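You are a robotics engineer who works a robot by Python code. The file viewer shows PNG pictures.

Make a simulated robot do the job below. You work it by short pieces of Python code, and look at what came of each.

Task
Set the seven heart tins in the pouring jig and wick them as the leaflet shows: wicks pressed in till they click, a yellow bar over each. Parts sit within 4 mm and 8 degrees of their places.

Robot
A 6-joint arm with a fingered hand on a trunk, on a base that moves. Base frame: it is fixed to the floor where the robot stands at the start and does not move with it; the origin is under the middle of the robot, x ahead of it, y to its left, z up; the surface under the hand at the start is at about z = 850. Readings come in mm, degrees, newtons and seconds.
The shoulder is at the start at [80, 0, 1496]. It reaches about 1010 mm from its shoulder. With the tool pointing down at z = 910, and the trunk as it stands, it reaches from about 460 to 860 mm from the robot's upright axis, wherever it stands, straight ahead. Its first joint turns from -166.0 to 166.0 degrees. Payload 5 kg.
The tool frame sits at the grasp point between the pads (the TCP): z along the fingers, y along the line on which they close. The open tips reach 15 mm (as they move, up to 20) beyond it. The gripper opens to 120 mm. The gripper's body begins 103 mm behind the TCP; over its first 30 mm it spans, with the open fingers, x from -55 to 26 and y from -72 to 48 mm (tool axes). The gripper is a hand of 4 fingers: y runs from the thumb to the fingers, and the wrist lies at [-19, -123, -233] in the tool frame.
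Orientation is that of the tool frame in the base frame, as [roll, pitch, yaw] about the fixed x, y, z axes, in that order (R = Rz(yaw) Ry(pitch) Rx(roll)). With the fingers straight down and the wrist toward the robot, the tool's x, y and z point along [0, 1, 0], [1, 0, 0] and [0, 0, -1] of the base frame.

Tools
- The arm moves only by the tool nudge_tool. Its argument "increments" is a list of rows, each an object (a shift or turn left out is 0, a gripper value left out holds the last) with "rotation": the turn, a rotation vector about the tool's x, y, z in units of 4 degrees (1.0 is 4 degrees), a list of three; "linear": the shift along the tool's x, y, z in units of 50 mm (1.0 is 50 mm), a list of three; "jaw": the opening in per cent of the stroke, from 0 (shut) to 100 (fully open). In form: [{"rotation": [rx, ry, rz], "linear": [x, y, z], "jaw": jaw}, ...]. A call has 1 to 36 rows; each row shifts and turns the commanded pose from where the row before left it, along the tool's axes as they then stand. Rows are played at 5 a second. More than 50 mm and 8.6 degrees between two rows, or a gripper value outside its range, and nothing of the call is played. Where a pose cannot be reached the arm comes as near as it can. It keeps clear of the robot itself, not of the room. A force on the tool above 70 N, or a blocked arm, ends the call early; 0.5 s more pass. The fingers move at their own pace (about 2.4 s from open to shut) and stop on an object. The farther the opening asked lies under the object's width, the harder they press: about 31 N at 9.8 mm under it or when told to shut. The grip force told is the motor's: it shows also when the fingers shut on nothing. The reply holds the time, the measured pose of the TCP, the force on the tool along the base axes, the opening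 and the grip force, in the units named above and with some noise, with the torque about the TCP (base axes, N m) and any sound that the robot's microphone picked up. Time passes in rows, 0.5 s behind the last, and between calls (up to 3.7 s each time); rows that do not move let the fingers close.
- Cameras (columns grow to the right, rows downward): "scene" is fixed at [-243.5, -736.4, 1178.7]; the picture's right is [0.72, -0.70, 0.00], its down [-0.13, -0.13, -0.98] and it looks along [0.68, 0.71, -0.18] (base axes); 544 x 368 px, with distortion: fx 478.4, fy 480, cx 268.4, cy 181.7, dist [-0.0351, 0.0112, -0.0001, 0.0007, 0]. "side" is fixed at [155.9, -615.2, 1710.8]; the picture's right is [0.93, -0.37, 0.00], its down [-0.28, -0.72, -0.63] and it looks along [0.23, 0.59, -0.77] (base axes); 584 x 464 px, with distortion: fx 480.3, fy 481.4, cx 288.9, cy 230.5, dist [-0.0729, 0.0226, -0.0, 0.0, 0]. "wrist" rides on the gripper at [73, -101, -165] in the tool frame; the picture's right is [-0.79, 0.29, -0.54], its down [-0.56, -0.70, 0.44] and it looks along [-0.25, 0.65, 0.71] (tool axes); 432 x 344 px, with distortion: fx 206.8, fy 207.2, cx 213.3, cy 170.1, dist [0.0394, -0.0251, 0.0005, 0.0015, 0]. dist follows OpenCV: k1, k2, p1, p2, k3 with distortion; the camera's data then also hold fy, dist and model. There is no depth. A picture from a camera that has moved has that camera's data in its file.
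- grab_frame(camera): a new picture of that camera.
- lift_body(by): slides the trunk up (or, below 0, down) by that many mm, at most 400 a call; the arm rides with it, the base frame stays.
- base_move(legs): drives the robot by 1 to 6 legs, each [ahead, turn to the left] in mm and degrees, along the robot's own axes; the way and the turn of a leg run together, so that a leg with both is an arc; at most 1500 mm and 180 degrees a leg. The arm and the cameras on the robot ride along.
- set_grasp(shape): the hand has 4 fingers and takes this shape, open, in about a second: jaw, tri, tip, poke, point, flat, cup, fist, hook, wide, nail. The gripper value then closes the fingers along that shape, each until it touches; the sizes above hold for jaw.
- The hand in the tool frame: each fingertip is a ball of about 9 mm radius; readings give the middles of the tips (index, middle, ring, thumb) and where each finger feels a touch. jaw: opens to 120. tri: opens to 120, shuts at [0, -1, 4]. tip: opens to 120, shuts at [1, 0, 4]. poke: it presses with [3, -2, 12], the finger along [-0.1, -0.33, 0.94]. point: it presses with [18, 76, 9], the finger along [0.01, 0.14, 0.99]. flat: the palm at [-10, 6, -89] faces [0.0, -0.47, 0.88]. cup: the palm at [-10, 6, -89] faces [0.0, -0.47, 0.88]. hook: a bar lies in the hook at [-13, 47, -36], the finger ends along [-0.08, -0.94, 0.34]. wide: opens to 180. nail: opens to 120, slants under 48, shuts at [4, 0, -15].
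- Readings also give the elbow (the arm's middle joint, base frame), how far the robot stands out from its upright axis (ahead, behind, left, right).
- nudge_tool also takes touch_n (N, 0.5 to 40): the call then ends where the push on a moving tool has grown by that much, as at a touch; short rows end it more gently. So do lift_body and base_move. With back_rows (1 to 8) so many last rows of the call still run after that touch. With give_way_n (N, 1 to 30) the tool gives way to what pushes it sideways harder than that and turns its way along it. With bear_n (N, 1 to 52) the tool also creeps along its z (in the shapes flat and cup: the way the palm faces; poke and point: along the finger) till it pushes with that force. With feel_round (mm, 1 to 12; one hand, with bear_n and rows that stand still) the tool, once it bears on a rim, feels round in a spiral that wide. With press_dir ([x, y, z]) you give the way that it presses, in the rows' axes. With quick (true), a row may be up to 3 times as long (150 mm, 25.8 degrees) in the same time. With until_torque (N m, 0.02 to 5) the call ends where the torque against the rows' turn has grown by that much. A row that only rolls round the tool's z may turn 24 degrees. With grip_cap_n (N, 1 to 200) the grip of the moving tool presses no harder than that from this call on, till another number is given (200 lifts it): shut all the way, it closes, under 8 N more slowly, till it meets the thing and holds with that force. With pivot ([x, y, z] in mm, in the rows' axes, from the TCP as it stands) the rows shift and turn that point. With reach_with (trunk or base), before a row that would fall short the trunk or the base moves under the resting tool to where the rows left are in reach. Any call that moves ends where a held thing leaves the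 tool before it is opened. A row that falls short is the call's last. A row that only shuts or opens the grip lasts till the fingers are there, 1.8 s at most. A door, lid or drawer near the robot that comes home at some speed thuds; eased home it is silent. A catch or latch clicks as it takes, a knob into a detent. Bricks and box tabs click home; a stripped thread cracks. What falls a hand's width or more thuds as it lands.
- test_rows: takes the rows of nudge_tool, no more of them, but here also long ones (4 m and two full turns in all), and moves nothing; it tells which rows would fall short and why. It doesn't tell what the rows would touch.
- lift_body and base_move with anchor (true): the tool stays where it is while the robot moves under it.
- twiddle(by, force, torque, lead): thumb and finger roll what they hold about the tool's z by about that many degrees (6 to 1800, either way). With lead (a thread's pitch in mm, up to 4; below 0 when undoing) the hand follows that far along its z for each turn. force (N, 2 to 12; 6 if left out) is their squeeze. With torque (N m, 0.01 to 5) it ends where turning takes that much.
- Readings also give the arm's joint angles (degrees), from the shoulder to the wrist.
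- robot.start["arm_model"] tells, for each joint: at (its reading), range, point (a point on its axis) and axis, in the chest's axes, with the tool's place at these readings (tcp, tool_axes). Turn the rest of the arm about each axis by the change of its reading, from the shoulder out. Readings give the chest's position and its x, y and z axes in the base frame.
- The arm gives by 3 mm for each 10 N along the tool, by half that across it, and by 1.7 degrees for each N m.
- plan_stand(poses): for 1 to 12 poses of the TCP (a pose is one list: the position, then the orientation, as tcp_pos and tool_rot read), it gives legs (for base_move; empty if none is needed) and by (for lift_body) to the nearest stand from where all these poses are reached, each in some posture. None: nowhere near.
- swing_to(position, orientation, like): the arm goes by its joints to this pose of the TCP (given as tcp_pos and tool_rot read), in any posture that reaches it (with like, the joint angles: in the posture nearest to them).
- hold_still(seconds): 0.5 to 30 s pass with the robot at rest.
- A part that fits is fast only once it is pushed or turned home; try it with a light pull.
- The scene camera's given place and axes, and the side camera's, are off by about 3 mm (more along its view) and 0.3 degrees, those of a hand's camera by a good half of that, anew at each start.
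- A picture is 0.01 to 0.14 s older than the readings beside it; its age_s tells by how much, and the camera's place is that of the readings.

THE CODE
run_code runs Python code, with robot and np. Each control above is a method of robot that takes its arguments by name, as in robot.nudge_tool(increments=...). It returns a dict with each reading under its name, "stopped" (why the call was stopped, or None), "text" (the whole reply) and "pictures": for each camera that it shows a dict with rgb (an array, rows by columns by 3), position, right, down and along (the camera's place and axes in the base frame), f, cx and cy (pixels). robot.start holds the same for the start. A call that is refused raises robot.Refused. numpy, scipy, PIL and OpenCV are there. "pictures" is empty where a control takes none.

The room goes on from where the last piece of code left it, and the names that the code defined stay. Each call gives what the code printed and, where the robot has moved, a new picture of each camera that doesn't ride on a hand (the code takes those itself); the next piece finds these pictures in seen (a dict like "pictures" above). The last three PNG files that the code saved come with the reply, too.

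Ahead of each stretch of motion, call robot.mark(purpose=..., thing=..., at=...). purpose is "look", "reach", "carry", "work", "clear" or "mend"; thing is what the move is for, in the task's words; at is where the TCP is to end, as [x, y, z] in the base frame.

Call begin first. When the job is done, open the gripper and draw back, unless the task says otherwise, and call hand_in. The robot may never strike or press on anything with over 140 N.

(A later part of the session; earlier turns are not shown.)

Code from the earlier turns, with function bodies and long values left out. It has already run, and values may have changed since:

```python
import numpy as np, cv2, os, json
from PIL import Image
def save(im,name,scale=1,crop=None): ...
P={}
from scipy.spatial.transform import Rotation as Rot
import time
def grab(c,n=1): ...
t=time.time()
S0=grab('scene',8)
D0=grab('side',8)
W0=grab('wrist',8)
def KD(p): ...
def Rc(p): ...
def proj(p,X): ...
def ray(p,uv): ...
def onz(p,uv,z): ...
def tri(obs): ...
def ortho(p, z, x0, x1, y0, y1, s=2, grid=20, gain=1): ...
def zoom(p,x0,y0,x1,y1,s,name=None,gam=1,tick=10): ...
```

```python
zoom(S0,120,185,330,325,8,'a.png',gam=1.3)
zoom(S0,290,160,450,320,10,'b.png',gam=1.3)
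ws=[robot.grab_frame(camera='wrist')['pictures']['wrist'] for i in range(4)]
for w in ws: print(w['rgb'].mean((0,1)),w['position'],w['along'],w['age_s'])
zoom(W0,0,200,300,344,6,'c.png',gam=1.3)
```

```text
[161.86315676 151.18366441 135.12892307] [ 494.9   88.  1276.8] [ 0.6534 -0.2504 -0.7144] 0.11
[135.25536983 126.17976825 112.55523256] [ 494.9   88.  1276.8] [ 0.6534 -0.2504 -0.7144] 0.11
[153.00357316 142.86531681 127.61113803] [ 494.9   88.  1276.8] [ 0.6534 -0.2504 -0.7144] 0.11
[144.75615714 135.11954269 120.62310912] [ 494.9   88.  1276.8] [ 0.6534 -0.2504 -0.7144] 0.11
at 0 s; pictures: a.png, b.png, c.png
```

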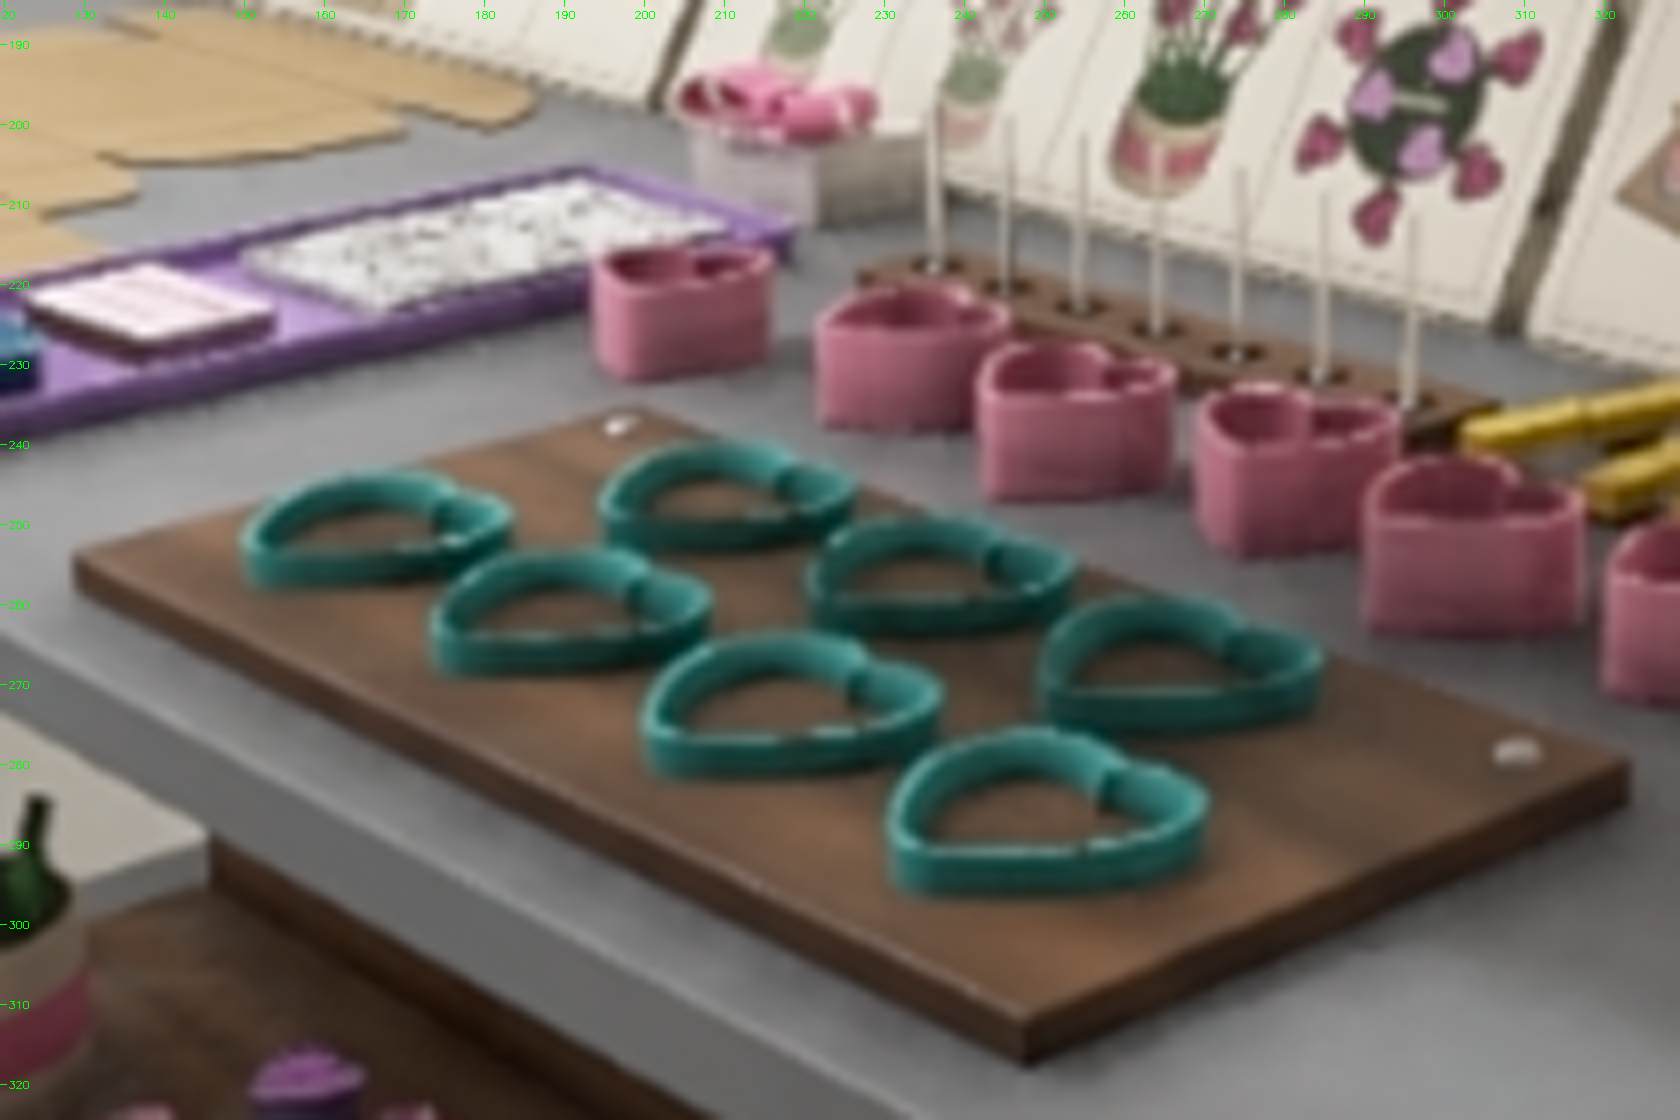

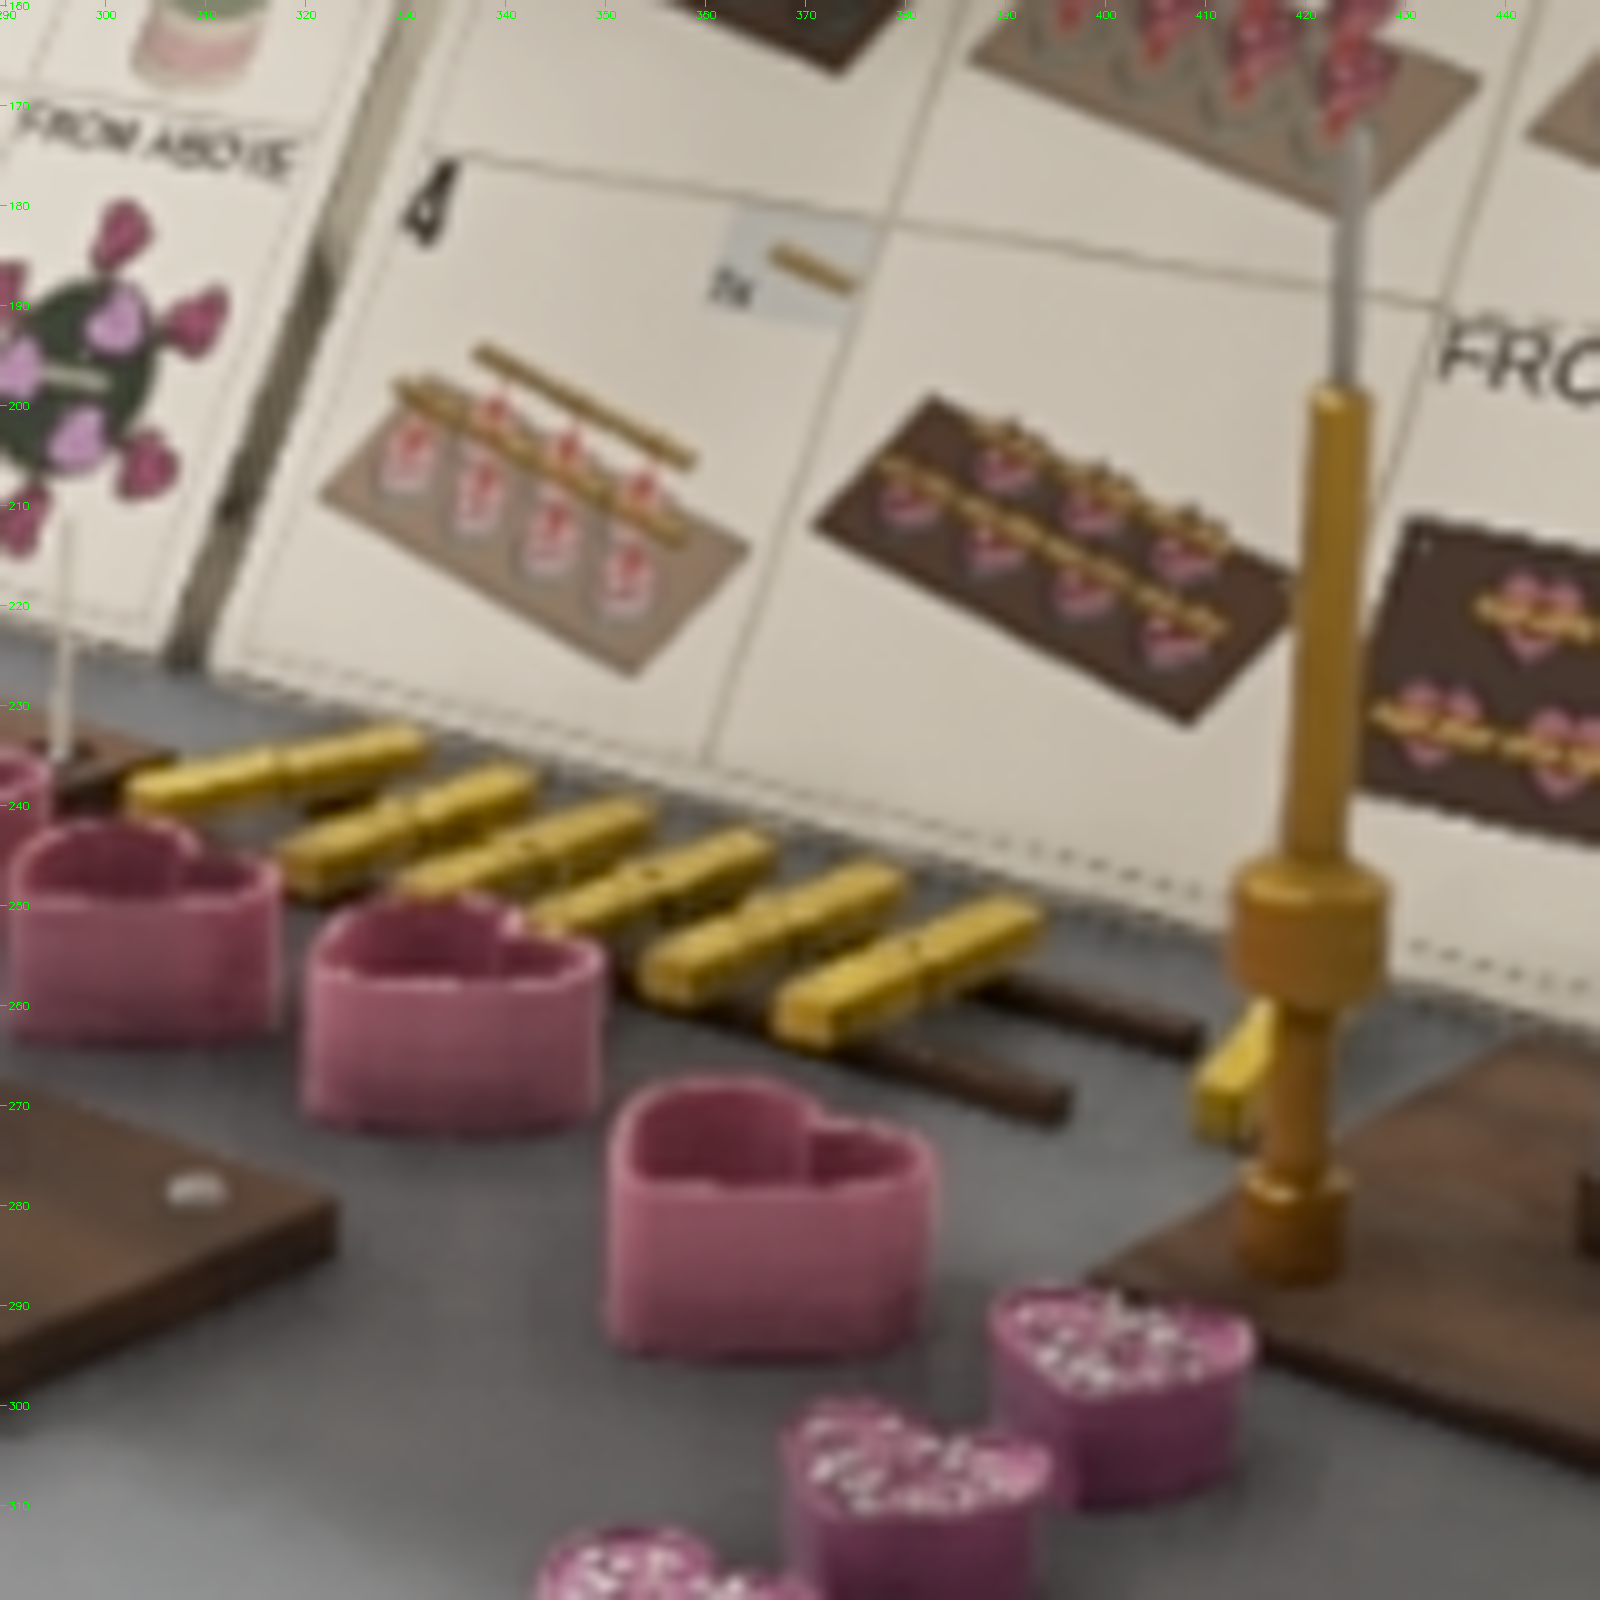

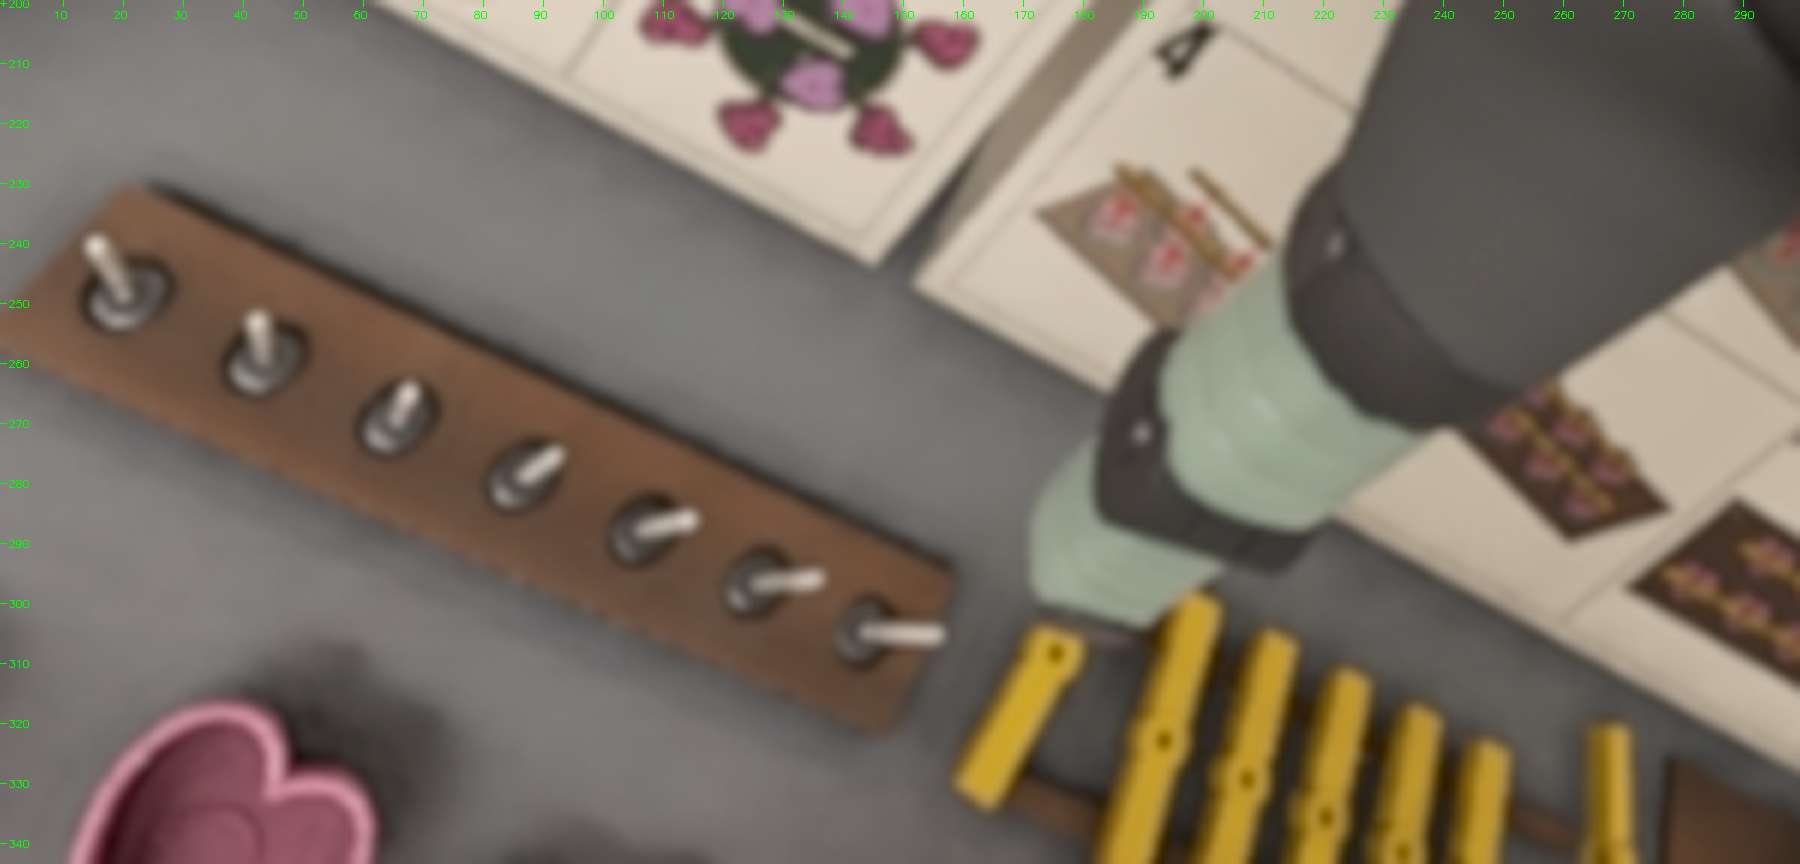

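```python
np.set_printoptions(precision=1,suppress=True,linewidth=160)
def Z(x0,y0,s): return lambda X,Y:np.array([x0+X/s-.5,y0+Y/s-.5])
d=Z(175,150,6); a=Z(120,185,8); b=Z(290,160,10); w=Z(0,200,6)
pts={'screwL':[(D0,d(472,409)),(S0,a(620,424))],'screwR':[(D0,d(797,1117)),(S0,a(1517,750))],
'jigNL':[(D0,d(68,497)),(S0,a(74,557))],'jigNR':[(D0,d(351,1337)),(S0,a(1028,1020))],'jigFR':[(D0,d(863,1152)),(S0,a(1630,762))],'jigFL':[(D0,d(501,372)),(S0,a(632,402))],
'post top':[(D0,d(1447,1107)),(S0,b(1355,130))],
'w1top':[(D0,d(824,73)),(W0,w(96,245))],'w4top':[(D0,d(927,245)),(W0,w(556,456)),(S0,a(1160,148))],'w7top':[(D0,d(1045,431)),(W0,w(936,634)),(S0,a(1415,215))],
'w1b':[(D0,d(817,168)),(W0,w(126,295)),(S0,a(935,266))],'w4b':[(D0,d(917,342)),(W0,w(520,477)),(S0,a(1156,329))],'w7b':[(D0,d(1028,526)),(W0,w(868,632)),(S0,a(1408,402))],
'b1':[(D0,d(1128,611)),(W0,w(1056,653))],'b2':[(D0,d(1162,707)),(W0,w(1164,740))],'b4':[(D0,d(1244,844)),(W0,w(1326,816)),(S0,b(652,874))],'b6':[(D0,d(1332,992)),(S0,b(912,945))],
'leaf corner':[(D0,d(1193,410)),(W0,w(912,284)),(S0,b(205,668))],
'leaf corner2':[(D0,d(1180,387)),(W0,w(876,267)),(S0,b(163,660))],
'leaf top':[(D0,Z(365,110,6)(538,28)),(S0,Z(305,110,7)(300,40))],
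}
for k,v in pts.items(): 
    X,e=tri(v); print(k,X,e)
Image.fromarray(ortho(D0,850,230,640,-330,230,3,gain=1.3)).save('a.png')
Image.fromarray(ortho(D0,880,230,640,-330,230,3,gain=1.3)).save('b.png')
```

```text
screwL [346.6  95.2 866.4] [array([-0.4, -0.2]), array([0.4, 0.2])]
screwR [ 346.9 -228.7  866.1] [array([-0.1, -0.1]), array([0.1, 0. ])]
jigNL [190.8 113.1 861.6] [array([0., 0.]), array([-0.1, -0. ])]
jigNR [ 190.9 -245.7  862.4] [array([0., 0.]), array([-0., -0.])]
jigFR [ 362.2 -247.3  864.4] [array([-0., -0.]), array([0.1, 0. ])]
jigFL [363.1 110.8 865.4] [array([-0.7, -0.4]), array([0.8, 0.3])]
post top [ 457.8 -372.8 1053.8] [array([-0.3, -0.3]), array([0.4, 0.1])]
w1top [530.4 171.  913.6] [array([1.3, 0.1]), array([-3.1,  1.5])]
w4top [528.4  68.  917.7] [array([ 1.2, -1.2]), array([-3.7,  3.5]), array([1.2, 0.6])]
w7top [529.2 -33.2 916.4] [array([ 1.3, -0.8]), array([-2.5,  2.9]), array([0.9, 0.2])]
w1b [527.7 170.9 862.6] [array([ 0.7, -0.4]), array([-4.5,  2.1]), array([1.4, 0.3])]
w4b [527.8  69.2 861.6] [array([ 0.9, -1.2]), array([-2.9,  2.8]), array([1.2, 0.7])]
w7b [528.3 -32.9 861.9] [array([ 1.4, -0.9]), array([-2.6,  2.9]), array([1.1, 0.3])]
b1 [543.1 -87.4 866.8] [array([ 1.8, -0.4]), array([-1.7,  2.2])]
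b2 [ 535.2 -130.   866.5] [array([ 2. , -0.4]), array([-1.6,  2.4])]
b4 [ 534.4 -190.4  868.7] [array([ 1.6, -1.4]), array([-1.5,  2.9]), array([0.9, 0.5])]
b6 [ 527.4 -255.1  872.2] [array([-0.3, -0.2]), array([0.3, 0.1])]
leaf corner [615.6  -0.4 857.6] [array([ 1. , -1.2]), array([-1.7,  1.9]), array([1. , 0.3])]
leaf corner2 [615.6  12.6 857.2] [array([ 0.5, -1.1]), array([-1.7,  1.6]), array([1.2, 0.3])]
leaf top [ 752.1   -3.5 1121. ] [array([-1.8, -1.1]), array([1.6, 0.4])]
at 0 s; pictures: a.png, b.png
```

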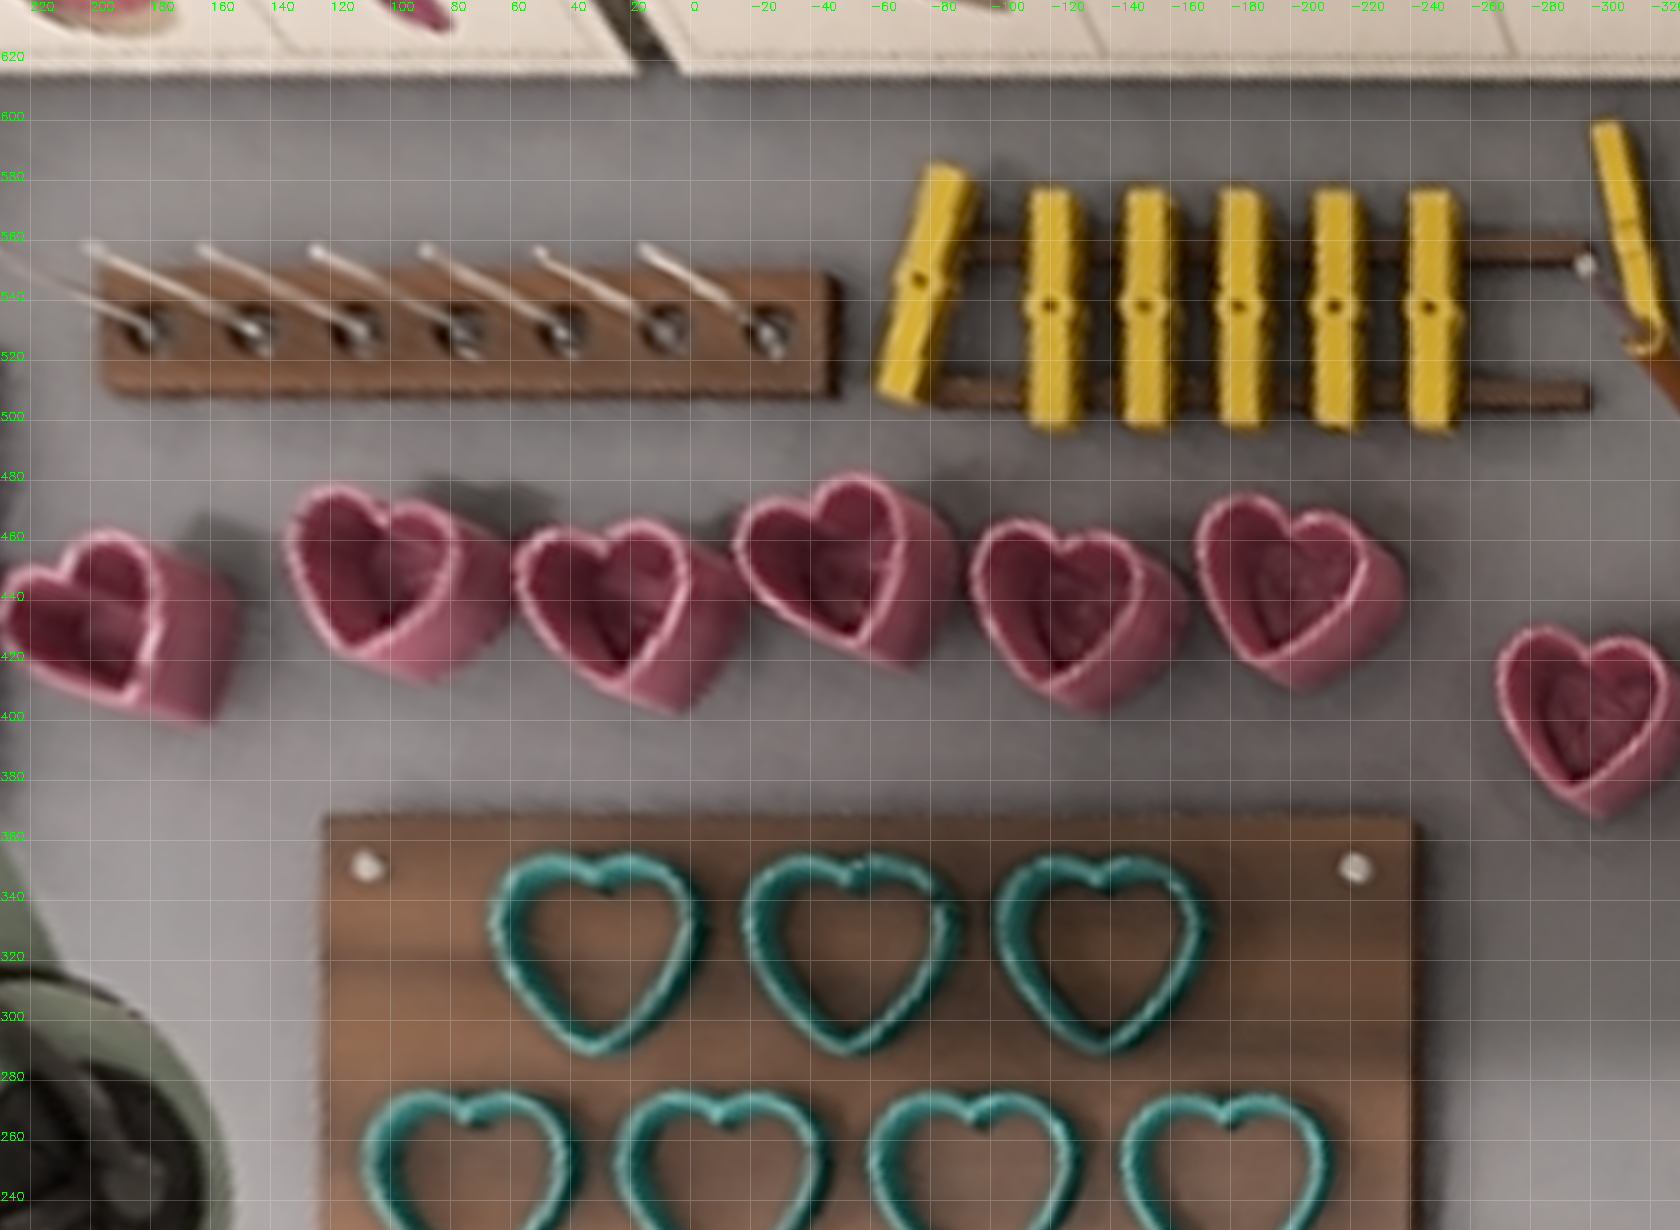

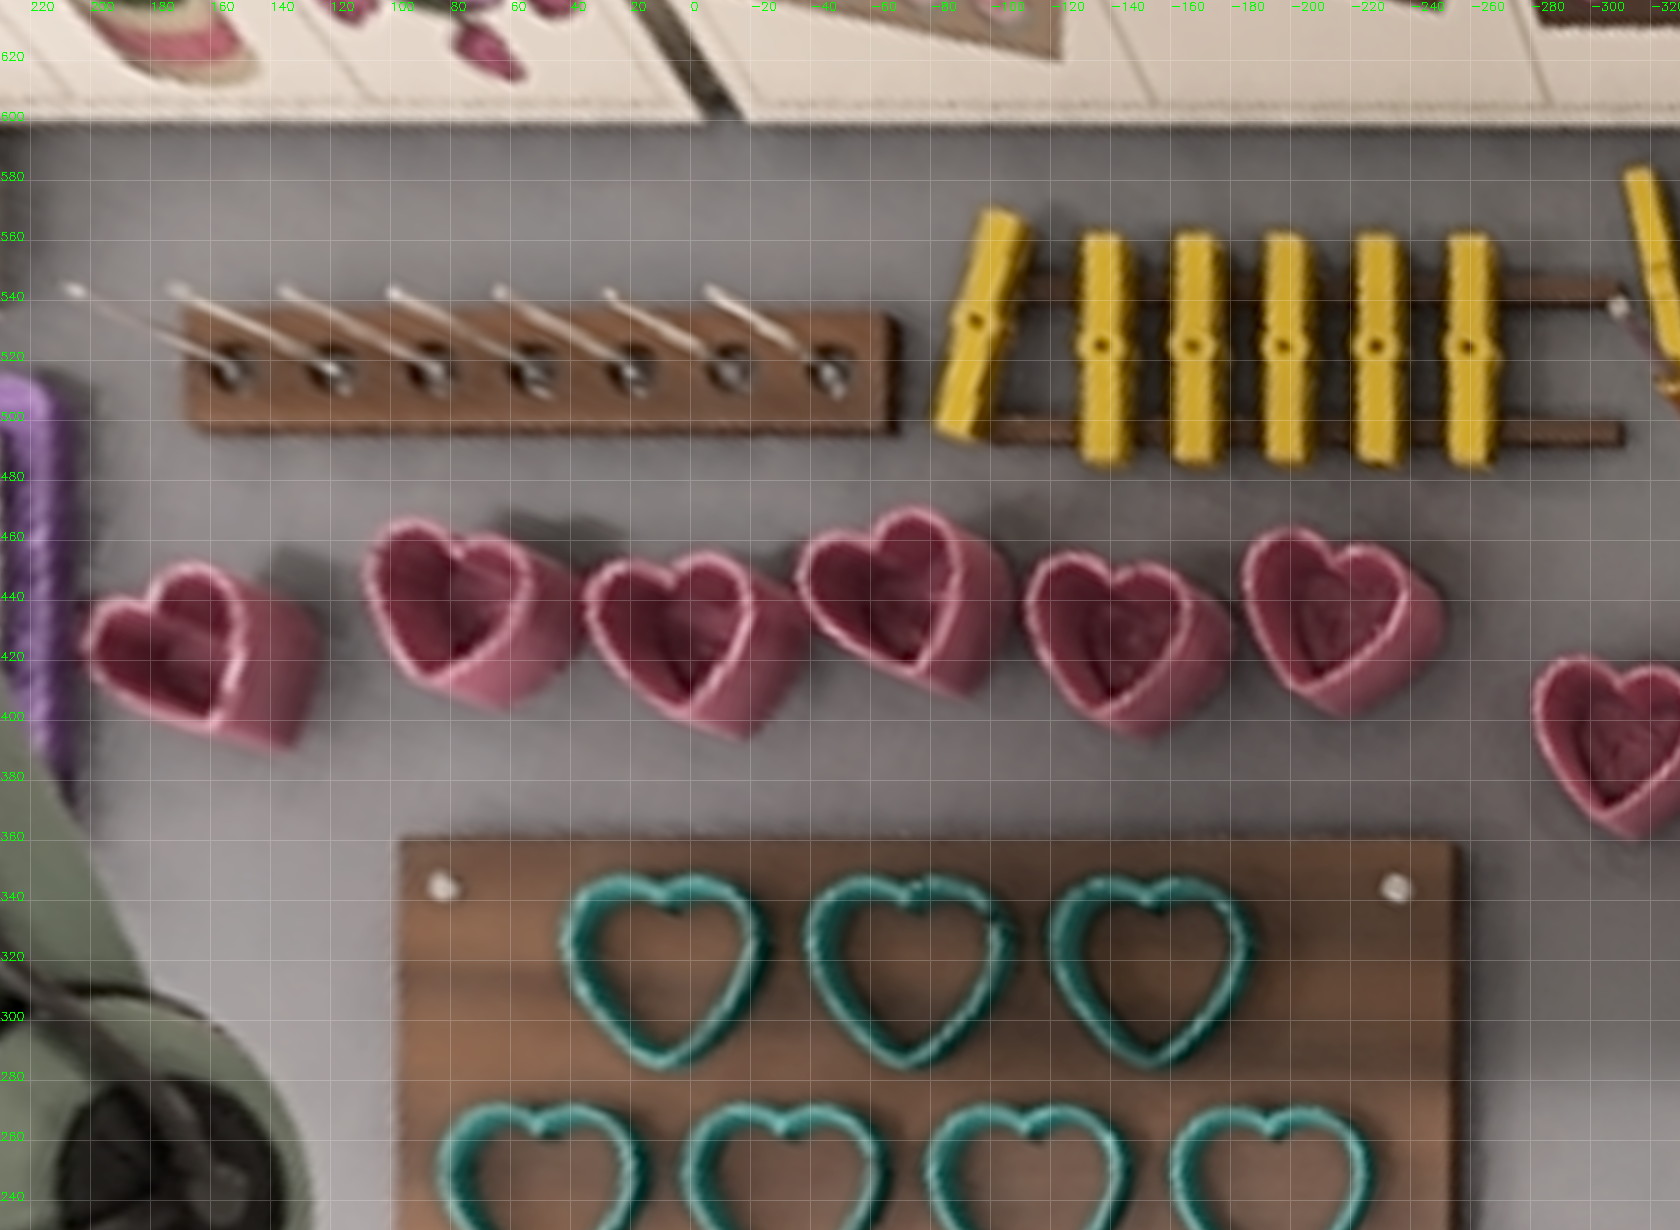

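```python
from scipy.optimize import least_squares
AM=robot.start['arm_model']
q0=np.array(AM['at']); PT=np.array(AM['point']); AX=np.array(AM['axis']); RNG=np.array(AM['range'])
T0=np.array(AM['tcp']); R0=np.array(AM['tool_axes']).T
JI=[0,1,3,4,5,6]
def fk(q,chest=np.array([0,0,1496.]),allp=False):
    R=np.eye(3);t=np.zeros(3);ps=[]
    for i in range(7):
        ps.append(R@PT[i]+t+chest)
        if i==2: continue
        Ri=Rot.from_rotvec(AX[i]/np.linalg.norm(AX[i])*np.radians(q[i]-q0[i])).as_matrix()
        t=t+R@(PT[i]-Ri@PT[i]); R=R@Ri
    if allp: return R@T0+t+chest,R@R0,np.array(ps)
    return R@T0+t+chest,R@R0
def RPY(r): return Rot.from_euler('xyz',r,degrees=True).as_matrix()
def DN(yaw): return RPY([180,0,yaw])
def ik(p,R,chest,qi=None):
    qi=q0.copy() if qi is None else np.array(qi,float)
    def f(x):
        q=np.zeros(7);q[JI]=x;pp,RR=fk(q,chest)
        return np.r_[pp-p,200*Rot.from_matrix(RR@R.T).as_rotvec()]
    s=least_squares(f,np.clip(qi[JI],RNG[JI,0]+.1,RNG[JI,1]-.1),bounds=(RNG[JI,0],RNG[JI,1]))
    q=np.zeros(7);q[JI]=s.x;return q,np.linalg.norm(s.fun)
poses={'jigNL':([243,57,885],[45,90,135]),'jigNR':([243,-190,885],[45,90,135]),'jigN2':([243,-25,960],[45,90,135]),'tin1':([428,175,872],[80,170]),'tin7':([398,-308,872],[45,135]),'wick1':([528,171,905],[90]),'bar1':([540,-88,862],[-14]),'bar6':([530,-255,862],[0]),'bar7':([555,-320,862],[10,100])}
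for ch in ([-230,0,1496],[-260,0,1496],[-260,0,1400],[-200,0,1560]):
    print(ch)
    for k,(p,ys) in poses.items():
        for y in ys:
            q,e=ik(np.array(p,float),DN(y),np.array(ch,float)); print('  ',k,y,q,round(e,1),fk(q,np.array(ch,float),True)[2][3])
print(onz(D0,[[0,150],[0,300],[0,463],[60,463]],0))
```

```text
[-230, 0, 1496]
   jigNL 45 [-24.   -8.3   0.  109.9 -34.2 -87.1  66.3] 0.0 [-168.9   -8.4 1087.7]
   jigNL 90 [ -7.9 -15.1   0.  115.8  -5.3 -64.1   8.6] 0.0 [-217.8   -9.4 1092.9]
   jigNL 135 [  7.8  -7.9   0.  109.5  29.3 -78.7 -52.7] 0.0 [-167.7    2.4 1087.5]
   jigNR 45 [ 21.8  -9.1   0.  110.6 -14.9 -67.5  24.7] 0.0 [-174.1    9.6 1088. ]
   jigNR 90 [ 37.8  -5.3   0.  106.9  22.8 -72.3 -39.1] 0.0 [-149.1   -0.7 1087.1]
   jigNR 135 [ 42.3   7.4   0.   92.6  37.2 -96.3 -81.8] 0.0 [ -82.9  -61.1 1097.4]
   jigN2 45 [ -9.4  -9.5   0.  123.9 -29.3 -90.6  47.8] 0.0 [-179.    -4.7 1088.2]
   jigN2 90 [  9.4 -12.8   0.  126.7   5.7 -77.4  -8.8] 0.0 [-201.9    8.6 1090.5]
   jigN2 135 [ 21.5  -2.9   0.  117.3  33.7 -96.4 -57.1] 0.0 [-133.    -6.7 1087.6]
   tin1 80 [-21.3  15.4   0.   79.7 -20.4 -63.8  35.3] 0.0 [ -15.    52.8 1113.8]
   tin1 170 [ -5.   30.8   0.   55.4  36.5 -78.  -80.2] 0.0 [  90.5   21.1 1166.1]
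   tin7 45 [ 27.7  18.2   0.   75.6 -12.1 -58.6  20.3] 0.0 [  -5.2  -76.  1121.3]
   tin7 135 [ 40.7  43.1   0.   32.9  38.1 -76.3 -95.2] 0.0 [  82.1 -199.8 1225.1]
   wick1 90 [-15.3  29.5   0.   63.2 -10.9 -57.1  18.2] 0.0 [  75.8   61.7 1160.8]
   bar1 -14 [ -2.2  53.8   0.   11.9 -35.7 -72.  118. ] 37.2 [ 201.    13.7 1286.8]
   bar6 0 [ 11.9  53.    0.   11.9 -41.4 -58.6  97.5] 23.1 [ 190.7  -72.1 1281.8]
   bar7 10 [ 18.   53.1   0.   11.9 -41.9 -46.8  85.4] 38.1 [ 181.8 -107.6 1282.8]
   bar7 100 [ 30.6  53.    0.   11.9  36.9 -35.  -64.4] 35.0 [ 149.9 -177.4 1282.1]
[-260, 0, 1496]
   jigNL 45 [-22.   -4.4   0.  106.1 -33.7 -86.1  64.6] 0.0 [-173.6    2.6 1087.2]
   jigNL 90 [ -7.1 -10.8   0.  112.2  -4.7 -64.7   7.7] 0.0 [-218.1   -4.7 1088.9]
   jigNL 135 [  7.1  -3.8   0.  105.4  29.  -78.4 -52.1] 0.0 [-168.2   -1.5 1087.3]
   jigNR 45 [ 19.9  -5.1   0.  106.8 -16.  -68.2  26.6] 0.0 [-178.    -0.7 1087.2]
   jigNR 90 [ 34.9  -1.9   0.  103.4  21.3 -71.1 -36.4] 0.0 [-159.3  -14.4 1087.9]
   jigNR 135 [ 39.7  10.6   0.   88.4  36.9 -94.  -80.4] 0.0 [ -93.   -72.3 1103.1]
   jigN2 45 [ -8.5  -5.3   0.  119.9 -28.9 -90.3  47. ] 0.0 [-179.4    0.1 1087.1]
   jigN2 90 [  8.4  -8.5   0.  122.9   5.2 -77.8  -7.9] 0.0 [-201.9    3.2 1087.7]
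   jigN2 135 [ 19.8   1.    0.  113.1  33.1 -95.3 -56. ] 0.0 [-137.   -15.4 1089.7]
   tin1 80 [-20.1  19.7   0.   73.3 -20.1 -61.5  34.8] 0.0 [ -17.    59.7 1125.9]
   tin1 170 [ -4.8  37.5   0.   43.5  37.3 -73.9 -83.6] 0.0 [  97.4   23.1 1196.6]
   tin7 45 [ 26.2  22.5   0.   69.1 -13.4 -56.8  22.7] 0.0 [  -8.5  -84.4 1134.6]
   tin7 135 [  38.9   53.4    0.    11.9   40.6  -65.9 -101.1] 4.7 [  92.2 -219.7 1284.4]
   wick1 90 [-14.5  35.1   0.   53.5 -10.9 -53.   18.3] 0.0 [  77.1   66.6 1185.2]
   bar1 -14 [ -1.8  54.3   0.   11.9 -35.6 -68.7 117.7] 54.5 [ 173.    11.1 1290.1]
   bar6 0 [ 11.9  53.4   0.   11.9 -41.3 -55.6  97.8] 41.2 [ 162.4  -72.3 1284.6]
   bar7 10 [ 17.7  53.5   0.   11.9 -42.1 -44.2  86.1] 57.2 [ 153.6 -106.5 1285. ]
   bar7 100 [ 29.   53.3   0.   11.9  36.2 -31.7 -62.8] 52.6 [ 125.8 -169.3 1284. ]
[-260, 0, 1400]
   jigNL 45 [-22.   -1.3   0.  119.4 -34.2 -99.7  55.5] 0.0 [-152.6   11.1  992.2]
   jigNL 90 [ -7.1  -7.6   0.  125.8  -4.3 -81.5   6.3] 0.0 [-195.2   -1.9  991.4]
   jigNL 135 [  7.1  -0.6   0.  118.6  28.4 -92.8 -44.2] 0.0 [-145.9   -4.3  992.6]
   jigNR 45 [ 19.9  -1.9   0.  120.1 -14.9 -84.   22.1] 0.0 [-156.6   -8.5  991.9]
   jigNR 90 [ 34.9   1.2   0.  116.6  20.2 -86.3 -30.5] 0.0 [-141.3  -27.   993.9]
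   jigNR 135 [  39.7   13.1    0.   101.5   38.6 -106.3  -70.7] 0.0 [ -80.4  -82.8 1012.2]
   jigN2 45 [  -8.5    1.3    0.   130.8  -30.2 -105.7   38.3] 0.0 [-132.8    7.1  994. ]
   jigN2 90 [  8.4  -1.7   0.  134.2   5.1 -95.8  -6.2] 0.0 [-153.7   -3.9  992. ]
   jigN2 135 [  19.8    7.1    0.   123.6   35.2 -109.   -46.5] 0.0 [ -96.5  -30.  1000.9]
   tin1 80 [-20.1  20.8   0.   87.8 -18.1 -76.2  29.3] 0.0 [ -10.5   62.1 1033.2]
   tin1 170 [ -4.8  35.2   0.   63.9  35.6 -88.5 -72.8] 0.0 [  85.3   22.1 1089.7]
   tin7 45 [ 26.2  23.2   0.   84.  -11.8 -72.1  18.9] 0.0 [  -4.2  -86.5 1041.2]
   tin7 135 [ 39.   43.6   0.   48.5  36.8 -88.  -84. ] 0.0 [  59.8 -194.1 1131.7]
   wick1 90 [-14.5  35.1   0.   69.5  -9.3 -68.8  15.1] 0.0 [  77.3   66.7 1089.4]
   bar1 -14 [ -2.5  61.4   0.   11.9 -35.1 -80.5 113.6] 26.2 [ 195.4   16.2 1239. ]
   bar6 0 [ 11.   60.8   0.   11.9 -39.1 -67.5  92.3] 10.2 [ 187.2  -71.7 1235.1]
   bar7 10 [ 16.8  60.8   0.   11.9 -38.5 -55.6  80. ] 23.9 [ 178.2 -108.  1235.3]
   bar7 100 [ 29.9  60.7   0.   11.9  31.8 -43.5 -56.9] 18.7 [ 144.3 -186.2 1234.7]
[-200, 0, 1560]
   jigNL 45 [-26.4 -12.1   0.  102.5 -35.5 -79.3  74.7] 0.0 [-162.4  -21.  1153.9]
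   jigNL 90 [ -8.9 -19.    0.  108.   -6.7 -52.5  11.2] 0.0 [-215.   -14.8 1162.6]
   jigNL 135 [  8.6 -12.    0.  102.5  31.1 -69.5 -59.2] 0.0 [-166.5    7.  1153.9]
   jigNR 45 [ 24.  -12.9   0.  103.2 -15.1 -56.2  25.5] 0.0 [-168.4   21.5 1154.6]
   jigNR 90 [ 41.1  -8.5   0.   99.3  26.2 -63.8 -47.1] 0.0 [-136.4   14.3 1151.7]
   jigNR 135 [ 45.1   4.5   0.   85.4  37.  -90.  -90.1] 0.0 [ -70.1  -50.1 1157.3]
   jigN2 45 [-10.4 -15.8   0.  118.2 -30.1 -80.7  54.6] 0.0 [-192.3  -13.3 1157.8]
   jigN2 90 [ 10.5 -19.1   0.  120.7   6.9 -65.2 -11.3] 0.0 [-214.9   17.6 1162.7]
   jigN2 135 [ 23.4  -8.7   0.  112.1  34.  -88.3 -64.8] 0.0 [-141.7    9.4 1151.8]
   tin1 80 [-22.7  12.1   0.   73.4 -23.3 -55.4  40.8] 0.0 [  -6.2   47.6 1170.2]
   tin1 170 [ -5.3  28.1   0.   48.9  38.  -70.5 -85.7] 0.0 [ 104.7   20.8 1219.1]
   tin7 45 [ 29.4  15.3   0.   69.  -12.4 -49.   20.8] 0.0 [   6.   -70.9 1177.6]
   tin7 135 [  42.5   47.5    0.    11.9   41.7  -63.8 -107.9] 3.5 [ 120.5 -220.3 1313.4]
   wick1 90 [-16.1  25.9   0.   58.4 -12.8 -49.1  21.4] 0.0 [  83.9   58.9 1210.6]
   bar1 -14 [ -2.   48.5   0.   11.9 -36.4 -66.5 121.1] 44.1 [ 210.3   11.8 1319.4]
   bar6 0 [ 12.9  47.6   0.   11.9 -43.6 -52.7 101.2] 31.7 [ 198.4  -72.7 1314.2]
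   bar7 10 [ 19.1  47.9   0.   11.9 -44.9 -41.3  89.3] 47.9 [ 189.9 -107.5 1316. ]
   bar7 100 [ 31.5  47.9   0.   11.9  41.5 -30.1 -71.1] 46.7 [ 159.5 -171.3 1315.7]
[[-596.4 1803.6   -0. ]
 [-599.7  784.4    0. ]
 [-613.4  102.8    0. ]
 [-418.4   31.5    0. ]]
at 0 s; pictures: none, as the robot has not moved
```

```python
PS=[[243,57,885,180,0,90],[243,-25,885,180,0,90],[243,-25,960,180,0,90],[243,-25,885,180,0,135],[243,-25,885,180,0,45],[243,-190,885,180,0,90],[428,175,872,180,0,80],[398,-308,872,180,0,45],[528,171,905,180,0,90],[540,-88,862,180,0,-14],[530,-255,862,180,0,0],[555,-320,862,180,0,10]]
print(robot.plan_stand(poses=PS))
print(robot.plan_stand(poses=PS[:9]))
def rows_between(p0,R0_,p1,R1_):
    return {'linear':list(R0_.T@(np.array(p1)-p0)/50),'rotation':list(np.degrees(Rot.from_matrix(R0_.T@R1_).as_rotvec())/4)}
p0=np.array(robot.start['tcp_pos']);Rs=RPY(robot.start['tool_rot'])
for x in (460,440,420,400):
  for y,yaw in ((-25,90),(-25,45),(-25,135),(57,90)):
    r=robot.test_rows(increments=[rows_between(p0,Rs,[x,y,885],DN(yaw))]); print(x,y,yaw,r['text'])
```

```text
{'stopped': None, 'text': 'legs: None\nby: None', 'legs': None, 'by': None, 'pictures': {}}
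{'stopped': None, 'text': 'legs: [[-225.0, 0.0]]\nby: -100.0', 'legs': [[-225.0, 0.0]], 'by': -100.0, 'pictures': {}}
460 -25 90 every row is in reach
fingertips at the last pose, as now bent (base frame): [[527.0, -17.0, 882.0], [528.0, -39.0, 881.0], [528.0, -61.0, 886.0], [390.0, -25.0, 884.0]]
460 -25 45 every row is in reach
fingertips at the last pose, as now bent (base frame): [[513.0, -68.0, 882.0], [498.0, -84.0, 881.0], [482.0, -100.0, 886.0], [410.0, 23.0, 884.0]]
460 -25 135 every row is in reach
fingertips at the last pose, as now bent (base frame): [[501.0, 28.0, 882.0], [518.0, 14.0, 881.0], [533.0, -2.0, 886.0], [410.0, -74.0, 884.0]]
460 57 90 would fall short: row 1 (row 1: the arm would meet the robot's body; short by 4.0 mm and 0.0 degrees; the last pose is in reach with the trunk moved by -50.0 mm; with reach_with the robot looks for a place from which the rows are in reach)
fingertips at the last pose, as now bent (base frame): [[527.0, 65.0, 882.0], [528.0, 43.0, 881.0], [528.0, 21.0, 886.0], [390.0, 57.0, 884.0]]
440 -25 90 would fall short: row 1 (row 1: the arm would meet the robot's body; short by 34.0 mm and 0.0 degrees; the last pose is in reach with the trunk moved by -100.0 mm; with reach_with the robot looks for a place from which the rows are in reach)
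fingertips at the last pose, as now bent (base frame): [[507.0, -17.0, 882.0], [508.0, -39.0, 881.0], [508.0, -61.0, 886.0], [370.0, -25.0, 884.0]]
440 -25 45 every row is in reach
fingertips at the last pose, as now bent (base frame): [[493.0, -68.0, 882.0], [478.0, -84.0, 881.0], [462.0, -100.0, 886.0], [390.0, 23.0, 884.0]]
440 -25 135 every row is in reach
fingertips at the last pose, as now bent (base frame): [[481.0, 28.0, 882.0], [498.0, 14.0, 881.0], [513.0, -2.0, 886.0], [390.0, -74.0, 884.0]]
440 57 90 would fall short: row 1 (row 1: the arm would meet the robot's body; short by 34.0 mm and 0.0 degrees; the last pose is in reach with the trunk moved by -150.0 mm; with reach_with the robot looks for a place from which the rows are in reach)
fingertips at the last pose, as now bent (base frame): [[507.0, 65.0, 882.0], [508.0, 43.0, 881.0], [508.0, 21.0, 886.0], [370.0, 57.0, 884.0]]
420 -25 90 would fall short: row 1 (row 1: the arm would meet the robot's body; short by 61.0 mm and 0.0 degrees; the last pose is in reach with the trunk moved by -150.0 mm; with reach_with the robot looks for a place from which the rows are in reach)
fingertips at the last pose, as now bent (base frame): [[487.0, -17.0, 882.0], [488.0, -39.0, 881.0], [488.0, -61.0, 886.0], [350.0, -25.0, 884.0]]
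420 -25 45 would fall short: row 1 (row 1: the arm would meet the robot's body; short by 39.0 mm and 6.0 degrees; the last pose is in reach with the trunk moved by -100.0 mm; with reach_with the robot looks for a place from which the rows are in reach)
fingertips at the last pose, as now bent (base frame): [[473.0, -68.0, 882.0], [458.0, -84.0, 881.0], [442.0, -100.0, 886.0], [370.0, 23.0, 884.0]]
420 -25 135 every row is in reach
fingertips at the last pose, as now bent (base frame): [[461.0, 28.0, 882.0], [478.0, 14.0, 881.0], [493.0, -2.0, 886.0], [370.0, -74.0, 884.0]]
420 57 90 would fall short: row 1 (row 1: the arm would meet the robot's body; short by 60.0 mm and 0.0 degrees; the last pose is in reach with the trunk moved by -150.0 mm; with reach_with the robot looks for a place from which the rows are in reach)
fingertips at the last pose, as now bent (base frame): [[487.0, 65.0, 882.0], [488.0, 43.0, 881.0], [488.0, 21.0, 886.0], [350.0, 57.0, 884.0]]
400 -25 90 would fall short: row 1 (row 1: the arm would meet the robot's body; short by 82.0 mm and 0.0 degrees; no clear posture reaches the last pose from here; it does with the base -100.0 mm ahead and 0.0 to the left; it does with the tool turned by [0.0, 15.0, 0.0] degrees about the base axes; with reach_with the robot looks for a place from which the rows are in reach)
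fingertips at the last pose, as now bent (base frame): [[467.0, -17.0, 882.0], [468.0, -39.0, 881.0], [468.0, -61.0, 886.0], [330.0, -25.0, 884.0]]
400 -25 45 would fall short: row 1 (row 1: the arm would meet the robot's body; short by 68.0 mm and 10.0 degrees; the last pose is in reach with the trunk moved by -150.0 mm; with reach_with the robot looks for a place from which the rows are in reach)
fingertips at the last pose, as now bent (base frame): [[453.0, -68.0, 882.0], [438.0, -84.0, 881.0], [422.0, -100.0, 886.0], [350.0, 23.0, 884.0]]
400 -25 135 every row is in reach
fingertips at the last pose, as now bent (base frame): [[441.0, 28.0, 882.0], [458.0, 14.0, 881.0], [473.0, -2.0, 886.0], [350.0, -74.0, 884.0]]
400 57 90 would fall short: row 1 (row 1: the arm would meet the robot's body; short by 82.0 mm and 0.0 degrees; no clear posture reaches the last pose from here; it does with the base -100.0 mm ahead and 0.0 to the left; it does with the tool turned by [0.0, 15.0, 0.0] degrees about the base axes; with reach_with the robot looks for a place from which the rows are in reach)
fingertips at the last pose, as now bent (base frame): [[467.0, 65.0, 882.0], [468.0, 43.0, 881.0], [468.0, 21.0, 886.0], [330.0, 57.0, 884.0]]
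at 0 s; pictures: scene, side
```

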